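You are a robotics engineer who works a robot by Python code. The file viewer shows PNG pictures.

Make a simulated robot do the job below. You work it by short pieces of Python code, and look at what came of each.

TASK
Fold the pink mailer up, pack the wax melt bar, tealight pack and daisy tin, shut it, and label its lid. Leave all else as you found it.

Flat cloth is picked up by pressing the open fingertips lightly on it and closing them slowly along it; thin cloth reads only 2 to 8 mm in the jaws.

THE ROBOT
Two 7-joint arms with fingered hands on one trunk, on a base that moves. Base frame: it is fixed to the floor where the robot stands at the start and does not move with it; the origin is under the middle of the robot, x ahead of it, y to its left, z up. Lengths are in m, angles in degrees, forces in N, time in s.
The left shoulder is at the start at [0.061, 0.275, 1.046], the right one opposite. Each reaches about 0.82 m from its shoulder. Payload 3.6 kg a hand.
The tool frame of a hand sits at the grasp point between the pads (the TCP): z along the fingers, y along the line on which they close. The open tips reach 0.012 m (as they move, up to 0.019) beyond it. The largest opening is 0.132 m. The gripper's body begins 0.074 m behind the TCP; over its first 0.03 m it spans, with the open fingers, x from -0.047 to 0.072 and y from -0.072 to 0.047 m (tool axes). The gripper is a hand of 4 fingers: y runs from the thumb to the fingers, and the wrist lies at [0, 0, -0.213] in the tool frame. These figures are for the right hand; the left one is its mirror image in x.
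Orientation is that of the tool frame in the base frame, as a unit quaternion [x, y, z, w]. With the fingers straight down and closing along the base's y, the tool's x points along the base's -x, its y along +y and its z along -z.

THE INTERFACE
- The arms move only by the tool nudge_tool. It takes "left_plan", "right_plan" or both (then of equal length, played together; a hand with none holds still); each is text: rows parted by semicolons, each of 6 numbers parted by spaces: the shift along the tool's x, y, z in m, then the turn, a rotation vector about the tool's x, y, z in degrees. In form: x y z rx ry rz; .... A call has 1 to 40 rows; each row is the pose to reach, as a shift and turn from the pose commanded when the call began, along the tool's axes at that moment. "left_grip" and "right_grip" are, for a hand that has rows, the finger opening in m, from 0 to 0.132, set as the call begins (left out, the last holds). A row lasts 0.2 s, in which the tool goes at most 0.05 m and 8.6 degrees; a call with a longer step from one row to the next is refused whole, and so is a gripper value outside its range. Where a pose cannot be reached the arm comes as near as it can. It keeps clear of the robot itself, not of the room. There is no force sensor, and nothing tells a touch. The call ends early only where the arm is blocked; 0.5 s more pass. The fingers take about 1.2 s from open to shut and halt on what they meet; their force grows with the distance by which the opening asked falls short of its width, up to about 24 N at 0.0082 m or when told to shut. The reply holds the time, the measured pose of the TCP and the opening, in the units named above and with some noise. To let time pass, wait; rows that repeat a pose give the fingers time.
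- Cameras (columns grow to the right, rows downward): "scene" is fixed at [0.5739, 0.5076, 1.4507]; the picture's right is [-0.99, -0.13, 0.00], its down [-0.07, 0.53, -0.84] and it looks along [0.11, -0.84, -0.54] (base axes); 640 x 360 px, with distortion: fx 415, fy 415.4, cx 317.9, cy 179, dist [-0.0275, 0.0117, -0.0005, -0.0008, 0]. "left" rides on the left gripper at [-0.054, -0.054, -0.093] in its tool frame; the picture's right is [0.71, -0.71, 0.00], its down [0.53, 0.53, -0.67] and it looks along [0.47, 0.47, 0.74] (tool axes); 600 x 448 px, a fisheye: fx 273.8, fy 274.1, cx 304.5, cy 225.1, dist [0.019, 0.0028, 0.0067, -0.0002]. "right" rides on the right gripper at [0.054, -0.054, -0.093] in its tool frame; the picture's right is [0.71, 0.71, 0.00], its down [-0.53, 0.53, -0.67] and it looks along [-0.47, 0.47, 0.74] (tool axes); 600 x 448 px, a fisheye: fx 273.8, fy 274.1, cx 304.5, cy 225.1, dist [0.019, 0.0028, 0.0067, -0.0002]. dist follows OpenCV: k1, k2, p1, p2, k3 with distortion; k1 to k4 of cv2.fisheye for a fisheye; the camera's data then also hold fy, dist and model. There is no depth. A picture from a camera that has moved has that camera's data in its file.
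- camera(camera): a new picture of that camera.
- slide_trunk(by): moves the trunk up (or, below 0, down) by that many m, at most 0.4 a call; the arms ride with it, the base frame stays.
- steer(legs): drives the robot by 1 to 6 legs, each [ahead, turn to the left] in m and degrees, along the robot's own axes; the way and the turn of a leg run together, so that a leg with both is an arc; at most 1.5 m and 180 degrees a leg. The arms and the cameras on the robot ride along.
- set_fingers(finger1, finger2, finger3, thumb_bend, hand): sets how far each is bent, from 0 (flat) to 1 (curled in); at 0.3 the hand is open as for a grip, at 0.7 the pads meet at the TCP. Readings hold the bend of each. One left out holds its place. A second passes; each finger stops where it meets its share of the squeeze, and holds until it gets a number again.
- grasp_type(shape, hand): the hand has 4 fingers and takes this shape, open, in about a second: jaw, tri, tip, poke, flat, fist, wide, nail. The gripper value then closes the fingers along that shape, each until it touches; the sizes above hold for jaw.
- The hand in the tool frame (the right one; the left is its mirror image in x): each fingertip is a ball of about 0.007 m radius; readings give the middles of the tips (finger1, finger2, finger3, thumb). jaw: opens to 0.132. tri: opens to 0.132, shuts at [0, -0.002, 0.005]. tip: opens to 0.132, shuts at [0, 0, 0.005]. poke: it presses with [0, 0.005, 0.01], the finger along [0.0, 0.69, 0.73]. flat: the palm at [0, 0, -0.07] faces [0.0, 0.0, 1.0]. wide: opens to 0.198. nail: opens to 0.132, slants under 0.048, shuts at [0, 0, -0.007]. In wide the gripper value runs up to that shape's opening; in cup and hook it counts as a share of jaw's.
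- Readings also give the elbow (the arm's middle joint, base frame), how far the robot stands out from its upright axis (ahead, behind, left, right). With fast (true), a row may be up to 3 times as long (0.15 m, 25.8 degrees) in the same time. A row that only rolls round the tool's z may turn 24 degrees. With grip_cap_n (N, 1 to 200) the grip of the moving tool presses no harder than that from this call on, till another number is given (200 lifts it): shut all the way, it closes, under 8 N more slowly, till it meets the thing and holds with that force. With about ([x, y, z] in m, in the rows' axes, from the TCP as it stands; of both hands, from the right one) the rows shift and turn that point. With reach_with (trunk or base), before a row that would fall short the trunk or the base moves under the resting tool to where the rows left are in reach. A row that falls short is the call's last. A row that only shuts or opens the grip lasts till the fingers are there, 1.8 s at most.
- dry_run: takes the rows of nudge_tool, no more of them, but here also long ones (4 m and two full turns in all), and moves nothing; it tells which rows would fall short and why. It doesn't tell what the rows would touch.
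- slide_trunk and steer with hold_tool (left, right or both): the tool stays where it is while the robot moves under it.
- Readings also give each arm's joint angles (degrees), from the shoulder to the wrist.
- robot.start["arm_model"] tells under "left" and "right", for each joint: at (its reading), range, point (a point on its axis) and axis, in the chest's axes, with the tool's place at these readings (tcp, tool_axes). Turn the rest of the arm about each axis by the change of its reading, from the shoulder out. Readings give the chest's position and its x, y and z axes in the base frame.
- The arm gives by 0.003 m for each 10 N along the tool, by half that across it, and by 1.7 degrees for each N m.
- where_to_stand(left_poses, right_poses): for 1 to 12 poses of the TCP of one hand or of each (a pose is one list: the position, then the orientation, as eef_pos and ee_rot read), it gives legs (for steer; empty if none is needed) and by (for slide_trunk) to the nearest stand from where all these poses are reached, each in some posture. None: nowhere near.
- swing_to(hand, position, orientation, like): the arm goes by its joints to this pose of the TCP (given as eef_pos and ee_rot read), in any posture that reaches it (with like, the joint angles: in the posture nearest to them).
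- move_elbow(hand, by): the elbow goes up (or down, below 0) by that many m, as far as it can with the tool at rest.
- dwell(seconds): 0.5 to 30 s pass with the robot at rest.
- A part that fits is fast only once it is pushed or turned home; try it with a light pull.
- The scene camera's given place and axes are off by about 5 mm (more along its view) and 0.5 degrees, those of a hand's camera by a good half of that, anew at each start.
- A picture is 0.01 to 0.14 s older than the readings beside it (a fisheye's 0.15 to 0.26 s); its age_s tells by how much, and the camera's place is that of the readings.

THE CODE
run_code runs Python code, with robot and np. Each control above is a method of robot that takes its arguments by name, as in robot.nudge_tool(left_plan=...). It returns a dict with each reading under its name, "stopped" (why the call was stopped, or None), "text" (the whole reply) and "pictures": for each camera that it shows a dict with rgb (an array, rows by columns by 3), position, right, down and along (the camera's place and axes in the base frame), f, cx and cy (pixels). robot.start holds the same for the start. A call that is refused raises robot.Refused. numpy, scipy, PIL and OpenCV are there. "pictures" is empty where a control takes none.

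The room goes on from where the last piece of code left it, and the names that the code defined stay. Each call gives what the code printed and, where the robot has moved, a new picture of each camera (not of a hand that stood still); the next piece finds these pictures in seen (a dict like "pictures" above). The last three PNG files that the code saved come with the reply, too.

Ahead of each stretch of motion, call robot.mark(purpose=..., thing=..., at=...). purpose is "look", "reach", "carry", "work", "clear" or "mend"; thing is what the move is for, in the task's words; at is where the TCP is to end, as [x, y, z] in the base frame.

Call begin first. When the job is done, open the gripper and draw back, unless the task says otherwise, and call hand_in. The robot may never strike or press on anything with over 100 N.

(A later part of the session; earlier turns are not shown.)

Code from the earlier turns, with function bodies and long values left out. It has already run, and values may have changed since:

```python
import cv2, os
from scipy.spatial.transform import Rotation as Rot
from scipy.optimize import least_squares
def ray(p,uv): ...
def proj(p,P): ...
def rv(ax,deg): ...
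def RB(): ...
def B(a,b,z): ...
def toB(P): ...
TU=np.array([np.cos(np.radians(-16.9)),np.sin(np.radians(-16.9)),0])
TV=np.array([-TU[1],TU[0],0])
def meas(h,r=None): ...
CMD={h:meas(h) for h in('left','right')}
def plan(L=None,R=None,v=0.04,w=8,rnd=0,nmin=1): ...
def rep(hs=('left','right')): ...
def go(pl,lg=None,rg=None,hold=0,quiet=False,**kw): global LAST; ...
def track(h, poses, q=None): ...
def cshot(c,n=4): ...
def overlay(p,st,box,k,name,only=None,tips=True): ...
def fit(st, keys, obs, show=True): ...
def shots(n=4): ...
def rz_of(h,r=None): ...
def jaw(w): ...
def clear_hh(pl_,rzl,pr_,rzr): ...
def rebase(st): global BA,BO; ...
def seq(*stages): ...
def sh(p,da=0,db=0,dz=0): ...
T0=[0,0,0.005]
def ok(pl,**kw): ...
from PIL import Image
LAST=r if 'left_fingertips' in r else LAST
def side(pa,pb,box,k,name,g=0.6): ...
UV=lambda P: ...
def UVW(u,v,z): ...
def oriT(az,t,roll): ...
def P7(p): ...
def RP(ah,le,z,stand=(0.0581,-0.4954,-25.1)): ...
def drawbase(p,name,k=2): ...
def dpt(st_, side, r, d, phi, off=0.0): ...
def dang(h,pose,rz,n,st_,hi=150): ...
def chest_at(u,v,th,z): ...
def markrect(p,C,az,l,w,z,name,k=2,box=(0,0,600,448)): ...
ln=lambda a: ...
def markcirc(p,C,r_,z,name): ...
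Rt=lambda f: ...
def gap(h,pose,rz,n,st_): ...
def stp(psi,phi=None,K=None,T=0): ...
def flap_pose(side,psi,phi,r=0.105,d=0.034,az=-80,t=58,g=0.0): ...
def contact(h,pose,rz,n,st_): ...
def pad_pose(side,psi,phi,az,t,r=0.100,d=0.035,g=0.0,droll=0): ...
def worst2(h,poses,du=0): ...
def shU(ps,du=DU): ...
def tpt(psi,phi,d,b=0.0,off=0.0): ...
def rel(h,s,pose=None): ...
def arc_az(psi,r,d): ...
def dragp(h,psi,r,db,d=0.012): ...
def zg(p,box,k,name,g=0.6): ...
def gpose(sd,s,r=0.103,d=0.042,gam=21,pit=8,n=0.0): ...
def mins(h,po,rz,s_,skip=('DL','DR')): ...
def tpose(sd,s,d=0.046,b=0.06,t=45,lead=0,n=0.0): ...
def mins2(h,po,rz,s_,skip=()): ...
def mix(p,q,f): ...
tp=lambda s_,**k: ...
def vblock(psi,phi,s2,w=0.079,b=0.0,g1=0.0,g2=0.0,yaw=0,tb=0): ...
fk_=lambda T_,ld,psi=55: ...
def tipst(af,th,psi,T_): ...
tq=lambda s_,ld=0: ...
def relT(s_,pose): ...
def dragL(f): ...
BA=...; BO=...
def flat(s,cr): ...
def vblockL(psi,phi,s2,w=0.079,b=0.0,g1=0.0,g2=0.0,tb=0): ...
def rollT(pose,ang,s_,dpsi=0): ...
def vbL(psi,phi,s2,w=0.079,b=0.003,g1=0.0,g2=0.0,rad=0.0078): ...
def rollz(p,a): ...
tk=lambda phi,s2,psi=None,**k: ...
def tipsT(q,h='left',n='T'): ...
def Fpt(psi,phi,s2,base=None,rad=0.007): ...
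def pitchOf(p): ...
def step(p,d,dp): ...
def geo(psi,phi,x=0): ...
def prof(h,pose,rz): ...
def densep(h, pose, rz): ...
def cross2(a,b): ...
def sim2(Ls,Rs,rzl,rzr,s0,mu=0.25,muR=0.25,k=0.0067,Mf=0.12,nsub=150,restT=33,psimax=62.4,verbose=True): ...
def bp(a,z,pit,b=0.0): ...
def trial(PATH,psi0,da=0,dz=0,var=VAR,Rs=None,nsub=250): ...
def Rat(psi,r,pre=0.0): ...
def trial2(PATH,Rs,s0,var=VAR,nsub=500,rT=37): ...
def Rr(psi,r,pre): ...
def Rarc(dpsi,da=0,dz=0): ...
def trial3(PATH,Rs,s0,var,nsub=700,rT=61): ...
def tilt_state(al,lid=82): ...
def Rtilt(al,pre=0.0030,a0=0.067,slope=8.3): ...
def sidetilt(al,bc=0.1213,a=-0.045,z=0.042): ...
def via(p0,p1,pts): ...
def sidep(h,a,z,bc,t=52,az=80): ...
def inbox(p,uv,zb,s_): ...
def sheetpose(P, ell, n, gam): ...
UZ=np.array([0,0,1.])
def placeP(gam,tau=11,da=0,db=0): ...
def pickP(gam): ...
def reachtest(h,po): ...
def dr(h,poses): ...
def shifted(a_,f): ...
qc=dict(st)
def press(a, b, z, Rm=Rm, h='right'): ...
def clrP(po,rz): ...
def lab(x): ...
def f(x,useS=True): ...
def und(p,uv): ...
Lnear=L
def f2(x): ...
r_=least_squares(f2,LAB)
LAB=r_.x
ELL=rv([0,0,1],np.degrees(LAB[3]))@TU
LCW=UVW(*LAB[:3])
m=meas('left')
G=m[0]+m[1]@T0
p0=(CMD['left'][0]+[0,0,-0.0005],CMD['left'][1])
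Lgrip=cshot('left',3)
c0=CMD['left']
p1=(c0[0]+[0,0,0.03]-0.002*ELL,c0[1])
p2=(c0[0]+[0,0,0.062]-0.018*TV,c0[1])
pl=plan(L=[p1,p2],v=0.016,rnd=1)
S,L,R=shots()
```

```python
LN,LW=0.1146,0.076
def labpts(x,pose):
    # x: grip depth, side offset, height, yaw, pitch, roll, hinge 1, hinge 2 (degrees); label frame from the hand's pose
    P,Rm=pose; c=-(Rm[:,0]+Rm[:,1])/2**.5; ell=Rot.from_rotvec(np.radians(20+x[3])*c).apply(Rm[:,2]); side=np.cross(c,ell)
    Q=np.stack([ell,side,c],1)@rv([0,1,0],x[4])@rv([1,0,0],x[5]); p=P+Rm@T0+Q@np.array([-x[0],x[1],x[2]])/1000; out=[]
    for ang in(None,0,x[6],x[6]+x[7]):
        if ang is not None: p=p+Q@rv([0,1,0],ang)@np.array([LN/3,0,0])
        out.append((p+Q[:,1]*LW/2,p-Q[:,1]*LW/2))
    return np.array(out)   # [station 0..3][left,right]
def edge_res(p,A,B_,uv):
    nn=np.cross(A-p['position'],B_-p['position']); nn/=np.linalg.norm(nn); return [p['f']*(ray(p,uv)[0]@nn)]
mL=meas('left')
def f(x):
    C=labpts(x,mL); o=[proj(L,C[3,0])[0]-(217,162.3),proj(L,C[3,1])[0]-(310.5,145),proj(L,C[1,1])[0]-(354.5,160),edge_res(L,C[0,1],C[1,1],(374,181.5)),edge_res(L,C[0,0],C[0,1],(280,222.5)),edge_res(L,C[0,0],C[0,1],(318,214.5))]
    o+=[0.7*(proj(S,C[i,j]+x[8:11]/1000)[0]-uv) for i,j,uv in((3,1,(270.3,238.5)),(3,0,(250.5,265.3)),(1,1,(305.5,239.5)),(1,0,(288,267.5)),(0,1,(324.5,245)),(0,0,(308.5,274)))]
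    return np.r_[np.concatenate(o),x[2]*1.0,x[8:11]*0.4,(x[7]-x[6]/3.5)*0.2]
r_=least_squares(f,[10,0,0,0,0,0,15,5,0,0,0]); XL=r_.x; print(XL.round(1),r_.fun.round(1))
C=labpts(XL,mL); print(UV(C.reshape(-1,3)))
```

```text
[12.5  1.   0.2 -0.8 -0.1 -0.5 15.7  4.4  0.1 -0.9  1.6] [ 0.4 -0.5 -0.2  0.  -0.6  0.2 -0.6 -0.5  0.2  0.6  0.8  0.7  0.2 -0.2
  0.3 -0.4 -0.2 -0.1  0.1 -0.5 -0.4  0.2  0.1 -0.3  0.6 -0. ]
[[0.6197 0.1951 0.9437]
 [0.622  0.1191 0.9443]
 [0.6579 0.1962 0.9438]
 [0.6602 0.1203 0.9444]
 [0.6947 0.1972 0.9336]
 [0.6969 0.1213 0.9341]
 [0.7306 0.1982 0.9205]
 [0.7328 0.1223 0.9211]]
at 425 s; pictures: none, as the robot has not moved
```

```python
obs=[(R,'lid',0.2895,0.104,(141,62)),(R,'lid',0.1453,0.104,(319,14.5)),(R,'lid',(0.1453,0.1),(0.1453,-0.1),(353.5,175)),(R,'lid',(0.2895,0.1),(0.2895,-0.1),(151.5,170)),(R,'lid',(0.2895,0.1),(0.2895,-0.1),(175,278)),(R,'lid',(0.1453,-0.104),(0.2895,-0.104),(300,303)),(R,'F',-0.1453,0.1128,(131,58)),(S,'OL',0.0755,0.1163,(337.3,174.3)),(S,'OL',-0.0755,0.1163,(386.8,185))]
q=fit({**qc,'lid':92.3,'T':87},['a','b','yaw'],obs)
st=rebase(q); qc=dict(st); print(BO@TU,BO@TV,np.degrees(BA-np.arctan2(TU[1],TU[0])))
ZL=lambda a:0.0733-(0.076-a)*np.tan(np.radians(0.8))
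from scipy.optimize import minimize
def chain(tau,H):
    # hinge angles with the grip H above the lid; returns slopes and reach of the far edge beyond the grip
    l=LN/3; l1=l-XL[0]/1000; k=2*l*np.cos(np.radians(17))/np.radians(15.7)
    def hs(x):
        t=np.radians(tau)+np.array([0,x[0],x[0]+x[1]]); return H-np.cumsum(np.sin(t)*[l1,l,l]),t
    def E(x): h,t=hs(x); return 1e3*(0.5*k*(x@x)+(h[0]+h[1])/2+(h[1]+h[2])/2)
    r=minimize(E,[0.1,0],constraints={'type':'ineq','fun':lambda x:1e3*hs(x)[0]},method='SLSQP'); h,t=hs(r.x)
    return np.degrees(t).round(1),h.round(4),float(np.cos(t)@[l1,l,l])
TA,TB_=0.001,-0.020
def lay(tau,H,da=0,db=0,dyaw=0):
    t=np.radians(tau); Y=RB()@rv([0,0,1],dyaw); ell=Y@[np.cos(t),0,-np.sin(t)]; n=Y@[np.sin(t),0,np.cos(t)]
    G=B(TA+da,TB_+db,ZL(0.03)+H)+Y@[LN/2-chain(tau,H)[2],-XL[1]/1000,0]
    return sheetpose(G,ell,n,20+XL[3])
for tau,H in((0,0.1),(8,0.05),(8,0.036),(12,0.029),(16,0.023),(20,0.019),(24,0.017)):
    po=lay(tau,H); print(tau,H,chain(tau,H),toB(po[0]).round(4),mins2('left',po,rz_of('left'),qc)[:2],mins2('left',po,jaw(0.008),qc)[:2])
hv=lay(8,0.05); c0=CMD['left']
Lw=[(UVW(0.675,0.03,0.95),mix(c0,hv,0.2)[1]),(UVW(0.715,-0.12,0.945),mix(c0,hv,0.45)[1]),(UVW(0.71,-0.27,0.938),mix(c0,hv,0.7)[1]),(UVW(0.675,-0.39,0.93),mix(c0,hv,0.9)[1]),hv]
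pl=plan(L=Lw,v=0.04,rnd=1); full={'left':pl['left']+[lay(8,0.036),lay(16,0.023),lay(20,0.019),sh(lay(20,0.019),-0.04,0.01,0.015)]}
print(len(pl['left']),ok(full)); o=track('left',full['left']); print(np.array([x[0] for x in o])[::2].round()); print([clear_hh(p,rz_of('left'),CMD['right'],rz_of('right'))[0] for p in full['left'][-8:]])
```

```text
{'a': 0.001, 'b': 0.0018, 'yaw': -0.3} res [0.9 1.5 1.5 0.6 1.4 1.1 1.5 0.8 0.5]
0.7024476806930182 -0.4518242847754675 2.5694805104616645
0 0.1 (array([ 0. , 15.7, 19.6]), array([0.1   , 0.0897, 0.0768]), 0.09843834743267768) [-0.0449 -0.0194  0.1727] [] []
8 0.05 (array([ 8. , 23. , 26.7]), array([0.0464, 0.0315, 0.0144]), 0.09472635016499013) [-0.0411 -0.0194  0.1233] [] ['F-f2p 20', 'lid-f2p 20']
8 0.036 (array([ 8. , 23. , 26.7]), array([0.0324, 0.0175, 0.0003]), 0.09472453572111421) [-0.0411 -0.0194  0.1093] ['F-f2p 9', 'lid-f2p 10'] ['F-f2p 6', 'lid-f2p 6']
12 0.029 (array([12. , 18.4, 17.7]), array([0.0237, 0.0116, 0.    ]), 0.09775849071615231) [-0.0441 -0.0194  0.1026] ['F-f2p 5', 'lid-f2p 7'] ['F-f2p 1', 'lid-f2p 3']
16 0.023 (array([16. , 14.4,  9.6]), array([0.0159, 0.0064, 0.    ]), 0.09933671670606507) [-0.0456 -0.0194  0.097 ] ['F-f2p 1', 'lid-f2m 4'] ['F-f2p -3', 'lid-f2m -1']
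20 0.019 (array([20. , 11.8,  3.6]), array([0.0102, 0.0024, 0.    ]), 0.0996455245912579) [-0.0458 -0.0194  0.0933] ['F-f2p -1', 'lid-f2m 2'] ['F-f2p -5', 'lid-f2m -3']
24 0.017 (array([24. ,  9.9, -0. ]), array([0.0066, 0.    , 0.    ]), 0.0992907387851874) [-0.0453 -0.0194  0.0916] ['F-f2p 0', 'lid-f2m 1'] ['F-f2p -4', 'lid-f2m -4']
17 True
left end q [  75.   30.  -80.  131.    0.  -98. -126.] max err 0.0 0.0 elbow v min -0.132 end -0.132
[[ -21.   72.   21.   93.  -11.   27. -140.]
 [ -17.   72.   16.  105.  -20.   12. -131.]
 [  -8.   76.    3.  115.  -27.   -4. -123.]
 [  11.   82.  -21.  122.  -26.  -21. -120.]
 [  31.   79.  -42.  128.  -19.  -37. -127.]
 [  45.   69.  -55.  132.  -16.  -52. -134.]
 [  54.   57.  -65.  133.  -15.  -68. -136.]
 [  62.   43.  -73.  131.  -16.  -81. -136.]
 [  69.   29.  -78.  123.  -15.  -90. -134.]
 [  71.   29.  -79.  123.   -6.  -90. -130.]
 [  75.   30.  -80.  131.    0.  -98. -126.]]
[0.1104, 0.0821, 0.0608, 0.0511, 0.0541, 0.0623, 0.064, 0.0977]
at 425 s; pictures: scene
```

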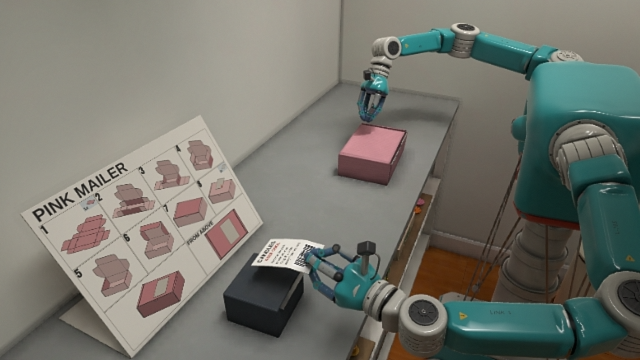

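```python
pl=seq(dict(L=Lw[:-1]+[sh(hv,0,0.012,0.001)],v=0.04,rnd=1),dict(L=[hv],v=0.008)); assert ok(pl)
robot.mark(purpose='carry',thing='label',at=hv[0].tolist())
go(pl)
S,L,R=shots()
def ovl(p,C,box,k,name,g=0.8):
    qq=dict(p); qq['rgb']=(255*(p['rgb']/255.)**g).astype(np.uint8); overlay(qq,qc,box,k,name,only=['lid','F'])
    im=np.ascontiguousarray(np.array(Image.open(name)))
    tg=[B(TA+sa*LN/2,TB_+sb*LW/2,ZL(TA+sa*LN/2)) for sa,sb in((1,1),(1,-1),(-1,-1),(-1,1))]
    for V,col in((tg,(0,0,255)),(None if C is None else list(C[:,0])+list(C[::-1,1]),(255,0,0))):
        if V is None: continue
        for u_,v_ in (proj(p,np.concatenate([np.linspace(a_,b_,12) for a_,b_ in zip(V,V[1:]+V[:1])]))-box[:2]+.5)*k: cv2.circle(im,(int(u_),int(v_)),1,col,-1)
    Image.fromarray(im).save(name)
C=labpts([*XL[:6],15.0,4.0],meas('left'))
ovl(L,C,(60,60,560,330),2.4 if False else 2,'l.png'); ovl(R,C,(100,0,420,340),3,'r.png'); ovl(S,C,(325,95,425,190),9,'s.png')
```

```text
t 429.2 stopped None
left B [-0.0415 -0.0189  0.1245] err mm [-0.4  0.4  1.2] deg 0.3 w 0.0016 jaw bend [0.7, 0.71, 0.71, 0.69] q [  53.   22.  -63.  122.  -22.  -84. -153.] elbow v -0.133 z 0.872
   tips tool [[-0.0057, 0.0002, 0.0052], [-0.0001, 0.0056, 0.005], [0.0046, -0.0003, 0.0043], [-0.0005, -0.0063, 0.0045]]
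   tips B [[-0.0347, -0.0167, 0.1275], [-0.036, -0.0168, 0.1198], [-0.039, -0.0236, 0.1211], [-0.0379, -0.0243, 0.1289]]
at 429 s; pictures: scene, left, l.png, r.png, s.png
```

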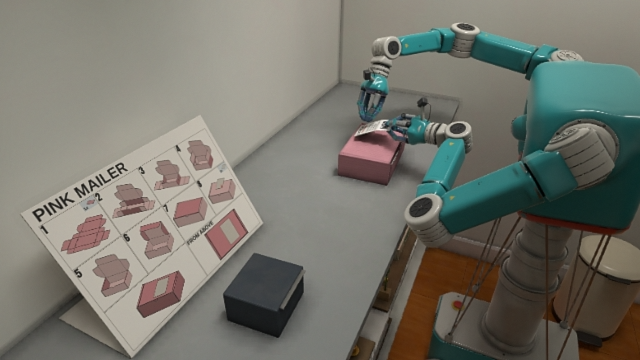

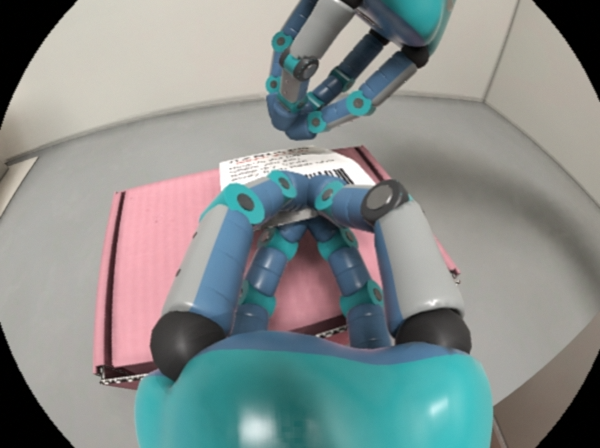

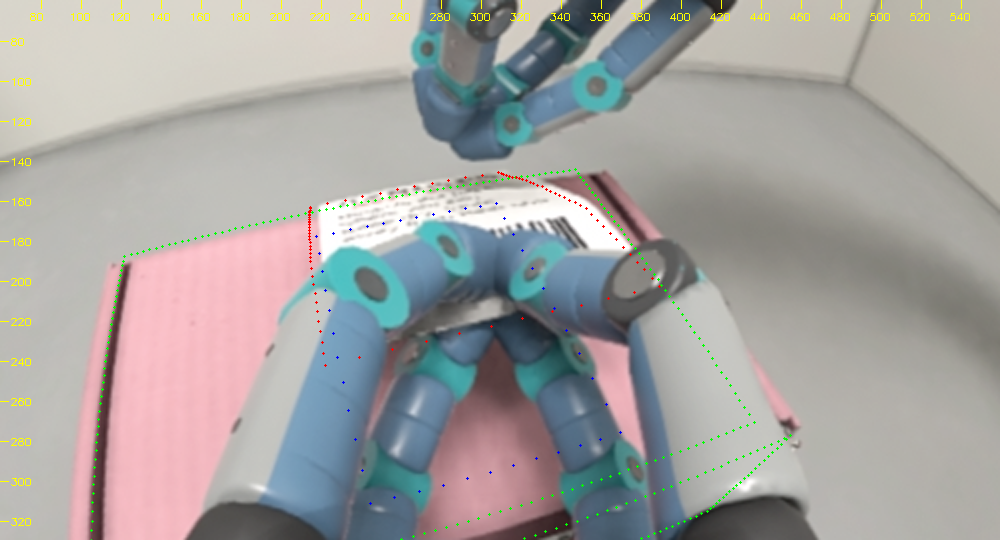

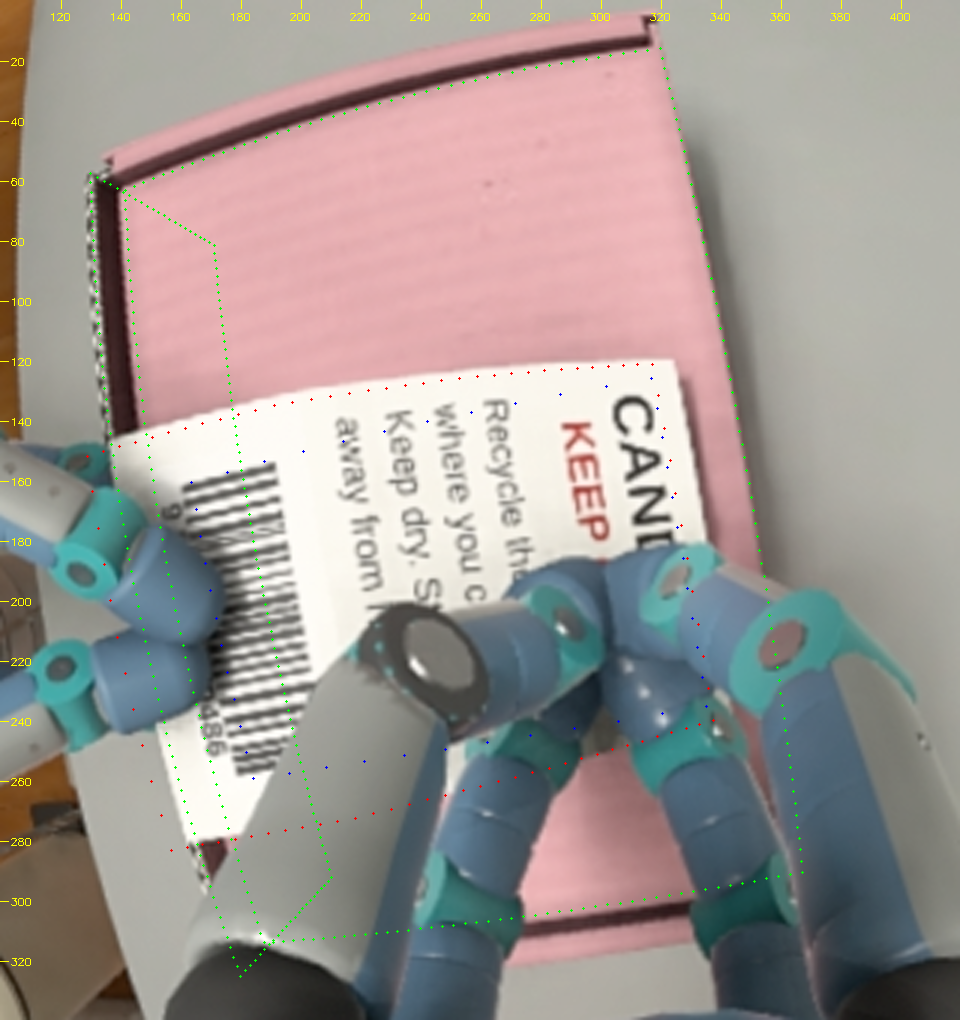

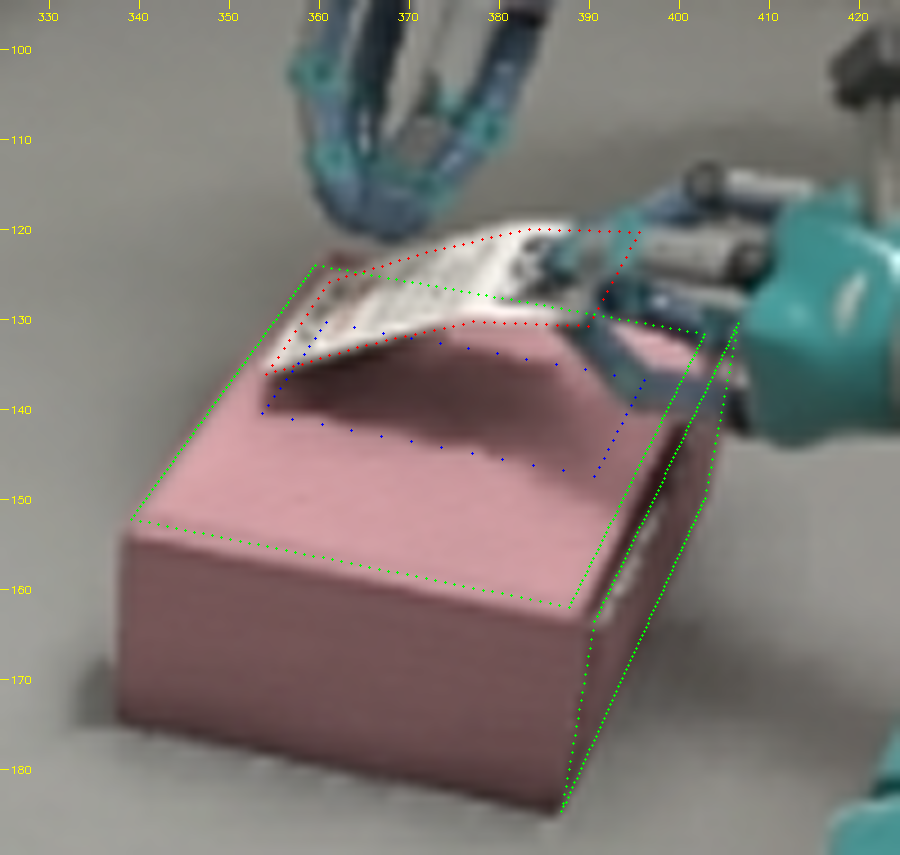

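```python
zg(L,(200,135,400,245),6,'l.png',g=0.9)
mL=meas('left')
def f(x):
    C=labpts(x,mL); CR=C+RB()@x[8:11]/1000
    o=[proj(L,C[3,0])[0]-(219,163),edge_res(L,C[3,0],C[3,1],(300,148)),edge_res(L,C[0,1],C[1,1],(375,180.5)),edge_res(L,C[0,0],C[0,1],(280,220)),edge_res(L,C[0,0],C[0,1],(310,213.5))]
    o+=[proj(R,CR[3,0])[0]-(324,119.5),edge_res(R,CR[3,0],CR[3,1],(334,178)),proj(R,CR[0,0])[0]-(135.5,146),proj(R,CR[0,1])[0]-(165,281),edge_res(R,CR[1,0],CR[2,0],(240,124.5))]
    o+=[0.7*(proj(S,C[3,0])[0]-(353.7,135.6)),0.7*np.array(edge_res(S,C[0,1],C[1,1],(385,119.3)))]
    return np.r_[np.concatenate(o),x[2]*1.0,x[8:11]*0.6,(x[7]-x[6]/3.7)*0.3,(x[6]-15)*0.3]
r_=least_squares(f,[*XL[:8],0,0,0]); X2=r_.x; print(X2.round(1),r_.fun.round(1))
C=labpts(X2,mL); print(toB(C.reshape(-1,3)).round(4))
CR=toB(C+RB()@X2[8:11]/1000); d=CR[3].mean(0)-CR[0].mean(0); print('as the right camera sees it: far edge',CR[3].mean(0).round(4),'near',CR[0].mean(0).round(4),'yaw',np.degrees(np.arctan2(d[1],d[0])),np.degrees(np.arctan2(*(CR[3,0]-CR[3,1])[[0,1]]*[-1,1])))
ob=[(L,'lid',0.1453,0.104,(123.5,190.5)),(L,'lid',0.1453,-0.104,(351,147)),(L,'lid',0.2895,0.104,(113,366)),(L,'F',-0.1453,0.1128,(100,381))]; fit(qc,['a','b','yaw'],ob);
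```

```text
[ 8.  -1.7  0.6 -0.9 -0.3 -0.3 16.7  5.6  1.4  3.6  0.9] [-0.6 -0.  -0.2  0.4  0.   0.2 -0.1 -0.1  0.3  0.7  1.  -1.  -0.3 -0.3
 -0.3  0.5  0.2  0.6  0.8  2.2  0.5  0.3  0.5]
[[-0.0446  0.0157  0.1251]
 [-0.0446 -0.0603  0.1258]
 [-0.0067  0.0157  0.12  ]
 [-0.0068 -0.0603  0.1207]
 [ 0.0281  0.0155  0.1042]
 [ 0.028  -0.0605  0.105 ]
 [ 0.0612  0.0153  0.0852]
 [ 0.0611 -0.0607  0.0859]]
as the right camera sees it: far edge [ 0.0625 -0.0191  0.0864] near [-0.0432 -0.0187  0.1264] yaw -0.22874231368760337 -0.026015169039967753
{'a': -0.0025, 'b': -0.0042, 'yaw': 0.6} res [1.7 2.1 1.1 2.6]
at 429 s; pictures: l.png
```

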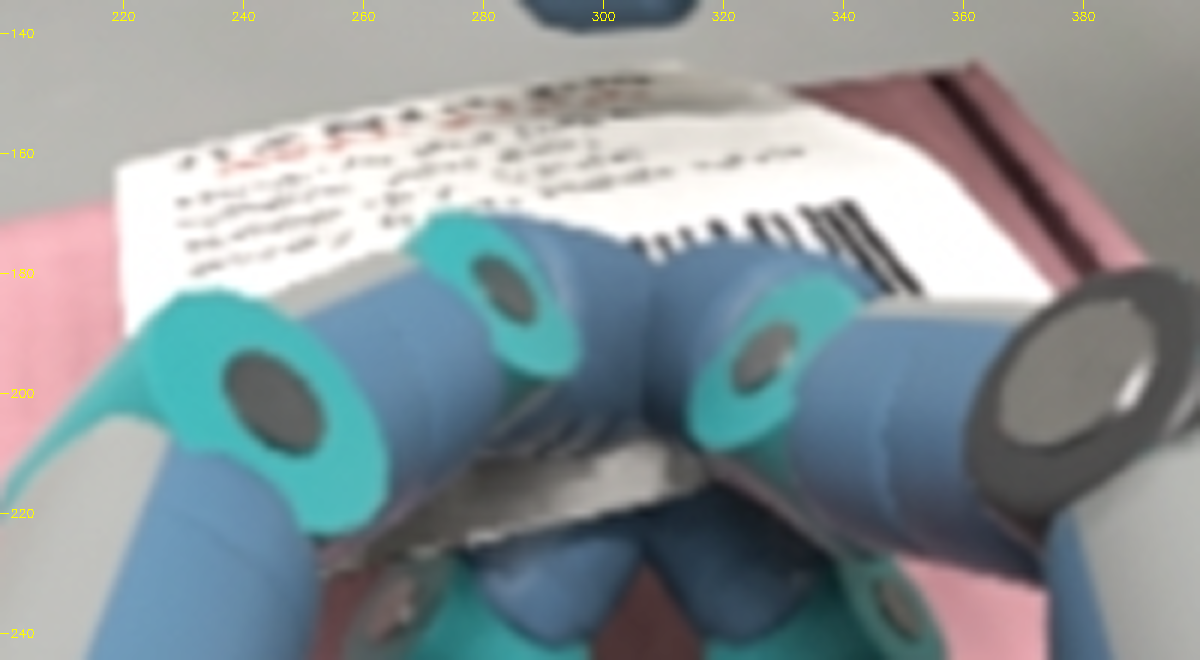

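```python
XL=np.array([8.0,*XL[1:]])
rp=lambda a,b,z:press(a,b,z,Rm=CMD['right'][1])
Lw=[lay(8,0.044,db=-0.001),lay(8,0.037,db=-0.001),lay(12,0.031,db=-0.001),lay(18,0.0255,db=-0.001)]
print([chain(*x) for x in((8,0.037),(12,0.031),(18,0.0255))],mins2('left',Lw[-1],rz_of('left'),qc)[:2],mins2('left',Lw[-1],jaw(0.008),qc)[:2])
pl=plan(L=Lw,R=[rp(0.040,-0.021,0.102)],v=0.0055,w=3); assert ok(pl); print(len(pl['left']),clear_hh(Lw[-1],rz_of('left'),pl['right'][-1],rz_of('right')))
robot.mark(purpose='carry',thing='label',at=Lw[-1][0].tolist())
go(pl)
S,L,R=shots()
ovl(L,None,(60,60,560,330),2,'l.png'); ovl(R,None,(100,0,420,340),3,'r.png'); ovl(S,None,(325,95,425,190),9,'s.png')
```

```text
[(array([ 8. , 23. , 26.7]), array([0.0328, 0.0179, 0.0007]), 0.09920494449778584), (array([12. , 19.1, 18.7]), array([0.0247, 0.0122, 0.    ]), 0.10182957085303915), (array([18. , 15. ,  9.5]), array([0.0162, 0.0063, 0.    ]), 0.1033007821241915)] ['F-f2p 5', 'lid-f2m 8'] ['F-f2p 1', 'lid-f2m 3']
6 (0.0572, 'thd', 'f3p')
t 430.9 stopped None
left B [-0.0502 -0.0201  0.0995] err mm [-0.7  0.2 -0.1] deg 0.1 w 0.0014 jaw bend [0.7, 0.71, 0.71, 0.69] q [  53.   21.  -61.  123.  -12.  -88. -152.] elbow v -0.140 z 0.874
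   tips tool [[-0.0057, 0.0002, 0.0052], [-0.0001, 0.0056, 0.005], [0.0044, 0.0001, 0.0049], [-0.0005, -0.0063, 0.0045]]
   tips B [[-0.0431, -0.0179, 0.1012], [-0.0457, -0.018, 0.0939], [-0.0478, -0.0246, 0.0954], [-0.046, -0.0255, 0.1032]]
right B [ 0.0455 -0.0225  0.1103] err mm [ 1.1 -1.2  0.9] deg 0.3 w 0.0 jaw bend [0.71, 0.71, 0.7, 0.7] q [ 95.  34. -78.  68. -65.  60. -80.] elbow v -0.796 z 1.101
   tips tool [[0.0065, -0.0005, 0.0054], [0.0004, 0.0054, 0.0049], [-0.0062, -0.0001, 0.006], [0.0003, -0.0041, 0.0064]]
   tips B [[0.0509, -0.0163, 0.1084], [0.0495, -0.0236, 0.1043], [0.041, -0.0222, 0.1029], [0.0439, -0.0161, 0.1065]]
at 431 s; pictures: scene, right, left, l.png, r.png, s.png
```

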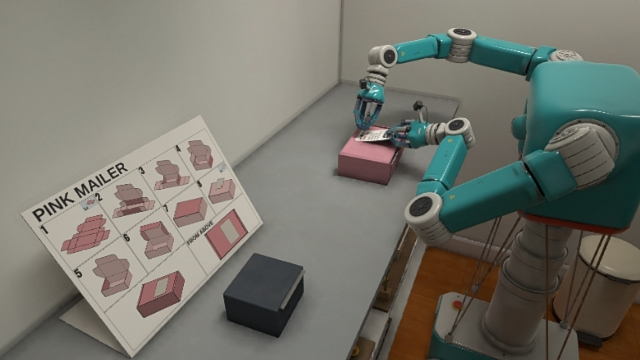

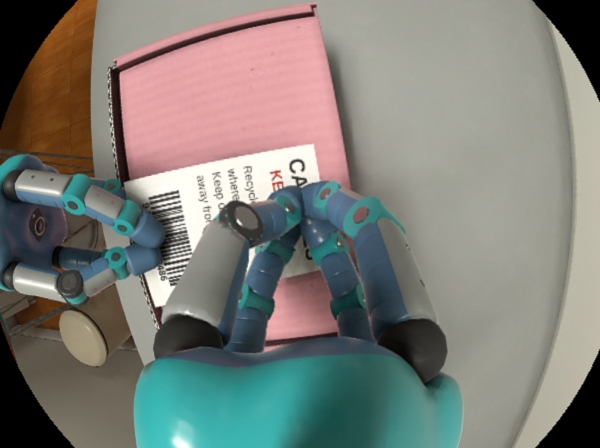

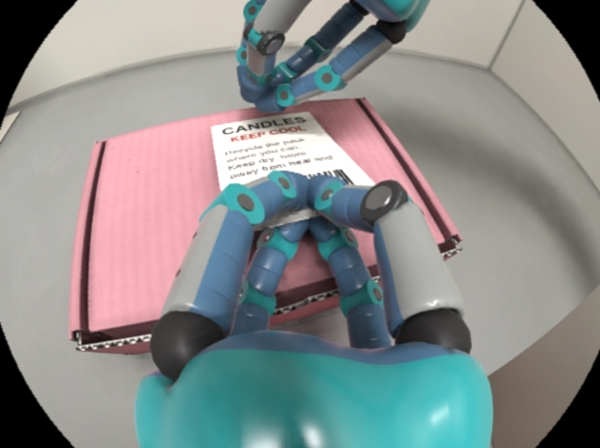

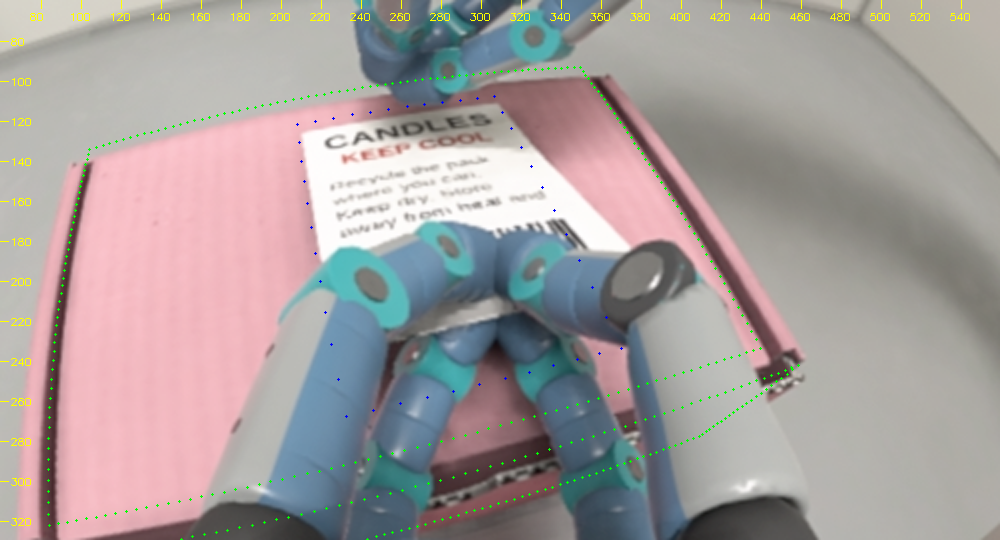

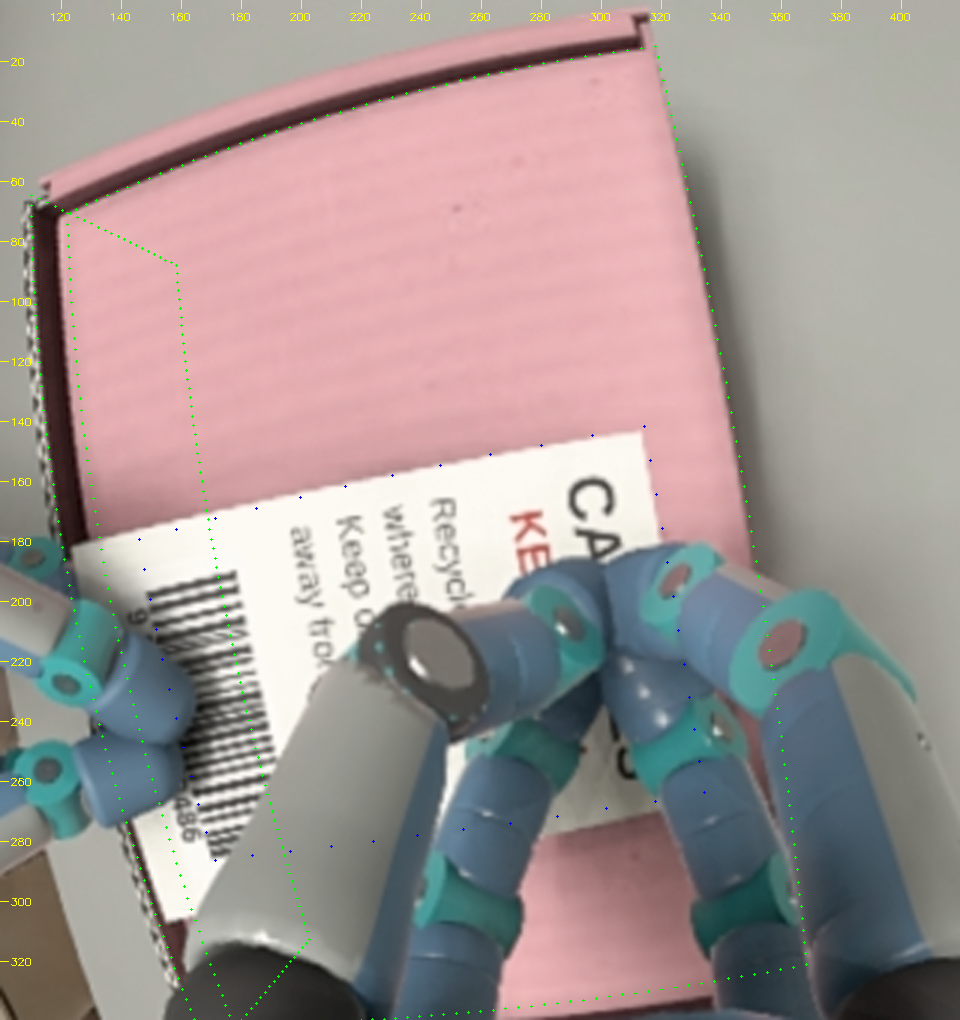

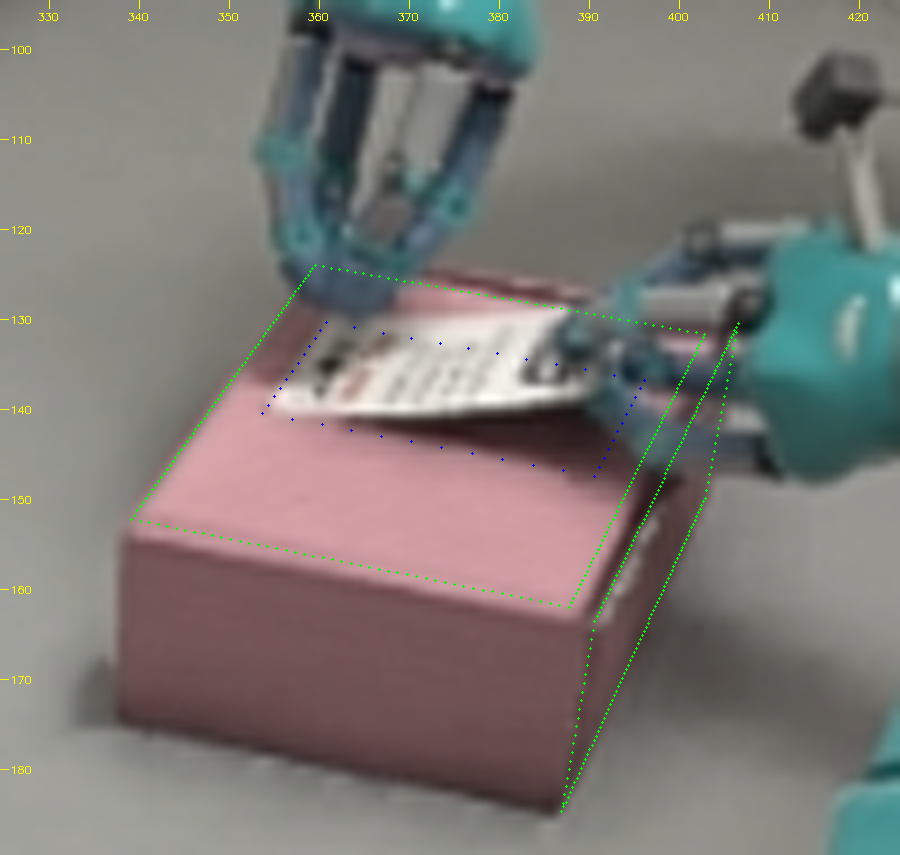

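```python
pr=rp(0.039,-0.020,0.0763)
pl=seq(dict(R=[rp(0.039,-0.020,0.086)],v=0.01),dict(L=[sh(CMD['left'],0.0015,0,0)],R=[pr],v=0.004,hold=1)); assert ok(pl)
robot.mark(purpose='work',thing='label (press it on the lid)',at=pr[0].tolist())
go(pl)
S1_,L1_,R1_=shots(2)
c0=CMD['left']; ellv=RB()@[np.cos(np.radians(12)),0,-np.sin(np.radians(12))]
p1=(c0[0]-0.02*ellv,c0[1]); p2=(c0[0]-0.042*ellv+[0,0,0.006],c0[1])
pl=seq(dict(L=[sh(c0,0,0,0.001)],hold=1),dict(L=[p1,p2],v=0.011)); assert ok(pl)
print([mins2('left',p,jaw(0.009),qc)[:2] for p in pl['left']])
robot.mark(purpose='clear',thing='label',at=p2[0].tolist())
go(pl,lg=0.009); rep(('right',))
S,L,R=shots()
ovl(L,None,(60,60,560,330),2,'l.png'); ovl(R,None,(80,0,420,360),3,'r.png'); ovl(S,None,(325,95,425,190),9,'s.png')
```

```text
t 432.6 stopped None
left B [-0.0477 -0.0198  0.0993] err mm [ 0.2  0.6 -0.3] deg 0.3 w 0.0015 jaw bend [0.7, 0.71, 0.71, 0.69] q [  53.   22.  -61.  123.  -12.  -87. -152.] elbow v -0.138 z 0.874
   tips tool [[-0.0057, 0.0002, 0.0052], [0.0006, 0.0056, 0.004], [0.0044, -0.0009, 0.0047], [-0.0005, -0.0063, 0.0045]]
   tips B [[-0.0406, -0.0176, 0.101], [-0.0444, -0.0178, 0.0936], [-0.0454, -0.0249, 0.0959], [-0.0435, -0.0252, 0.103]]
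right B [ 0.0426 -0.0213  0.0869] err mm [-0.8 -1.   3.2] deg 0.5 w 0.0 jaw bend [0.71, 0.71, 0.7, 0.7] q [ 93.  34. -79.  69. -66.  58. -80.] elbow v -0.798 z 1.090
   tips tool [[0.0065, -0.0005, 0.0054], [0.0004, 0.0054, 0.0049], [-0.0062, -0.0001, 0.006], [0.0003, -0.0041, 0.0064]]
   tips B [[0.048, -0.015, 0.085], [0.0466, -0.0223, 0.0809], [0.0382, -0.021, 0.0795], [0.041, -0.0149, 0.0832]]
[['F-f2p 1', 'lid-f2m 4'], ['F-f2p 1', 'lid-f2m 4'], ['F-f2m 4', 'lid-f2m 6'], ['F-f2m 7', 'lid-f2m 11'], ['F-f2m 14', 'lid-f2d 20'], []]
t 434.9 stopped None
left B [-0.0886 -0.0209  0.1145] err mm [ 0.5 -0.5  0.2] deg 0.3 w 0.007 jaw bend [0.68, 0.69, 0.69, 0.68] q [  53.   19.  -63.  129.  -14.  -96. -153.] elbow v -0.155 z 0.869
   tips tool [[-0.0098, 0.0003, 0.0057], [-0.0003, 0.0094, 0.0052], [0.0099, -0.0004, 0.0038], [-0.0004, -0.009, 0.0048]]
   tips B [[-0.0791, -0.016, 0.1184], [-0.0838, -0.0161, 0.1061], [-0.0895, -0.029, 0.1078], [-0.0841, -0.0282, 0.12]]
t 434.9 stopped None
right B [ 0.0419 -0.0209  0.0875] err mm [-1.6 -0.6  3.8] deg 0.4 w 0.0 jaw bend [0.71, 0.71, 0.7, 0.7] q [ 93.  34. -79.  69. -66.  58. -80.] elbow v -0.799 z 1.088
   tips tool [[0.0065, -0.0005, 0.0054], [0.0004, 0.0054, 0.0049], [-0.0062, -0.0001, 0.006], [0.0003, -0.0041, 0.0064]]
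   tips B [[0.0473, -0.0146, 0.0856], [0.0459, -0.0219, 0.0815], [0.0374, -0.0205, 0.0801], [0.0403, -0.0144, 0.0838]]
at 435 s; pictures: scene, right, left, l.png, r.png, s.png
```

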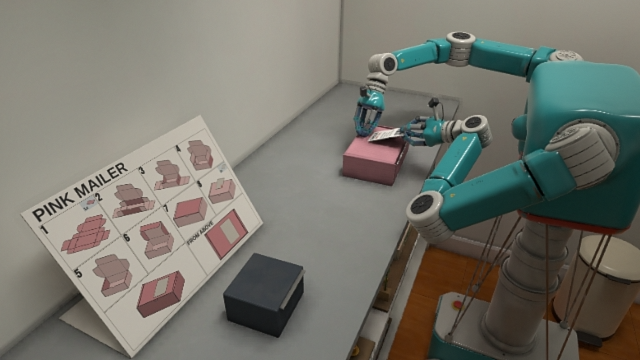

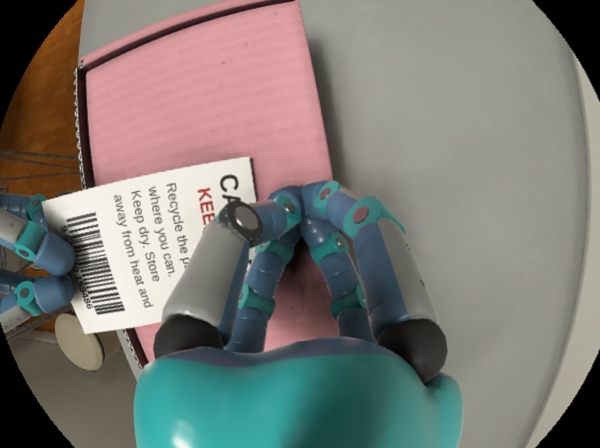

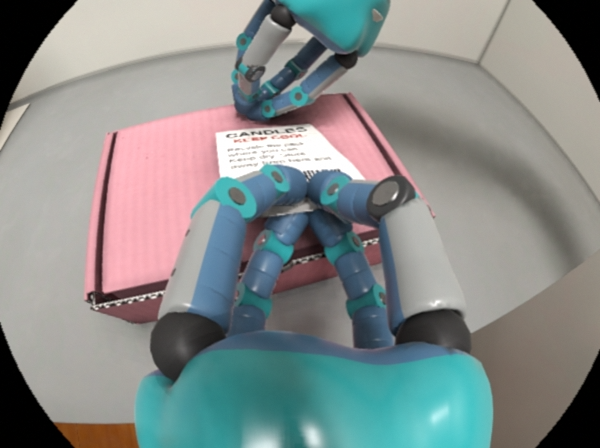

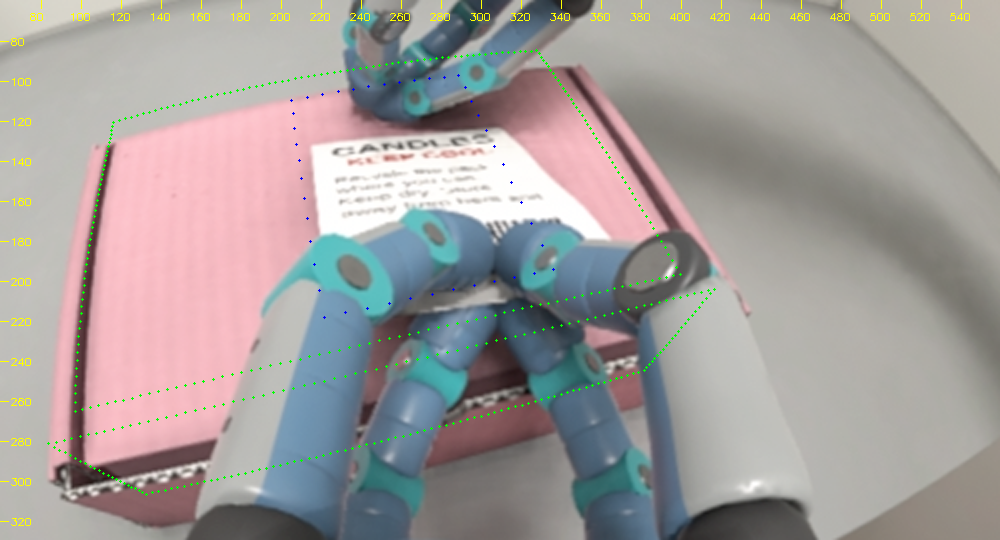

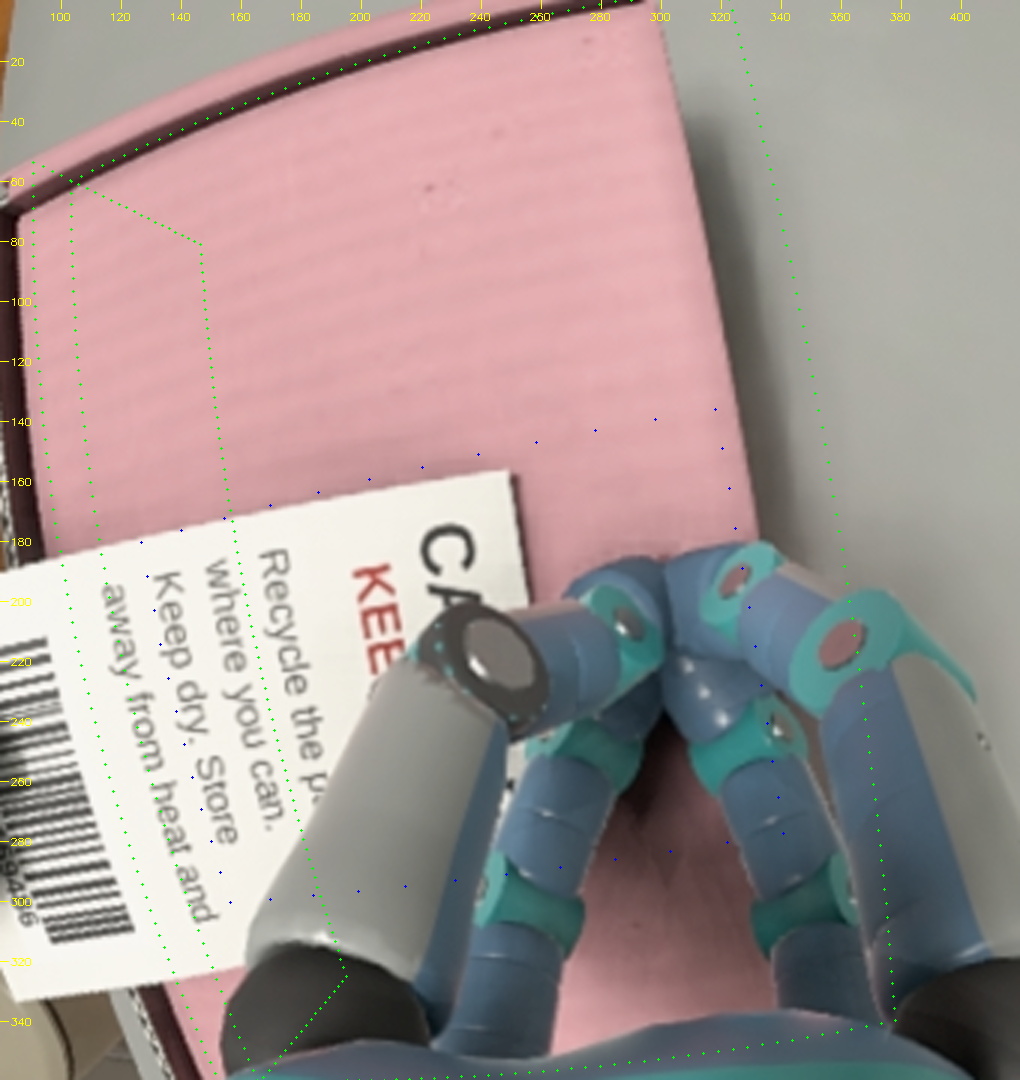

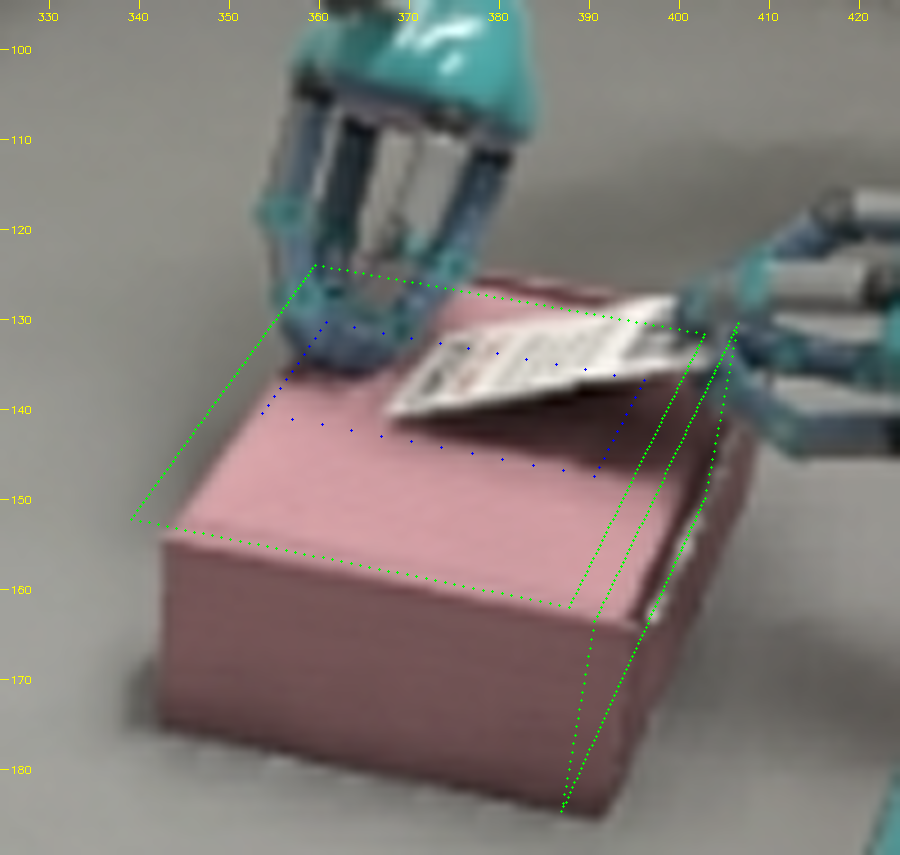

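```python
ovl(L1_,None,(160,70,440,260),4,'a.png'); zg(L,(160,70,440,260),4,'l.png',g=0.9); zg(R,(10,140,290,360),4,'r.png',g=0.9)
r=robot.dry_run(left_plan='0 0 0 0 0 0'); print(r['text'])
```

```text
every row is in reach
left fingertips at the last pose, as now bent (base frame): [[0.46, -0.632, 0.92], [0.455, -0.631, 0.907], [0.447, -0.642, 0.908], [0.452, -0.643, 0.921]]
at 435 s; pictures: scene, a.png, l.png, r.png
```

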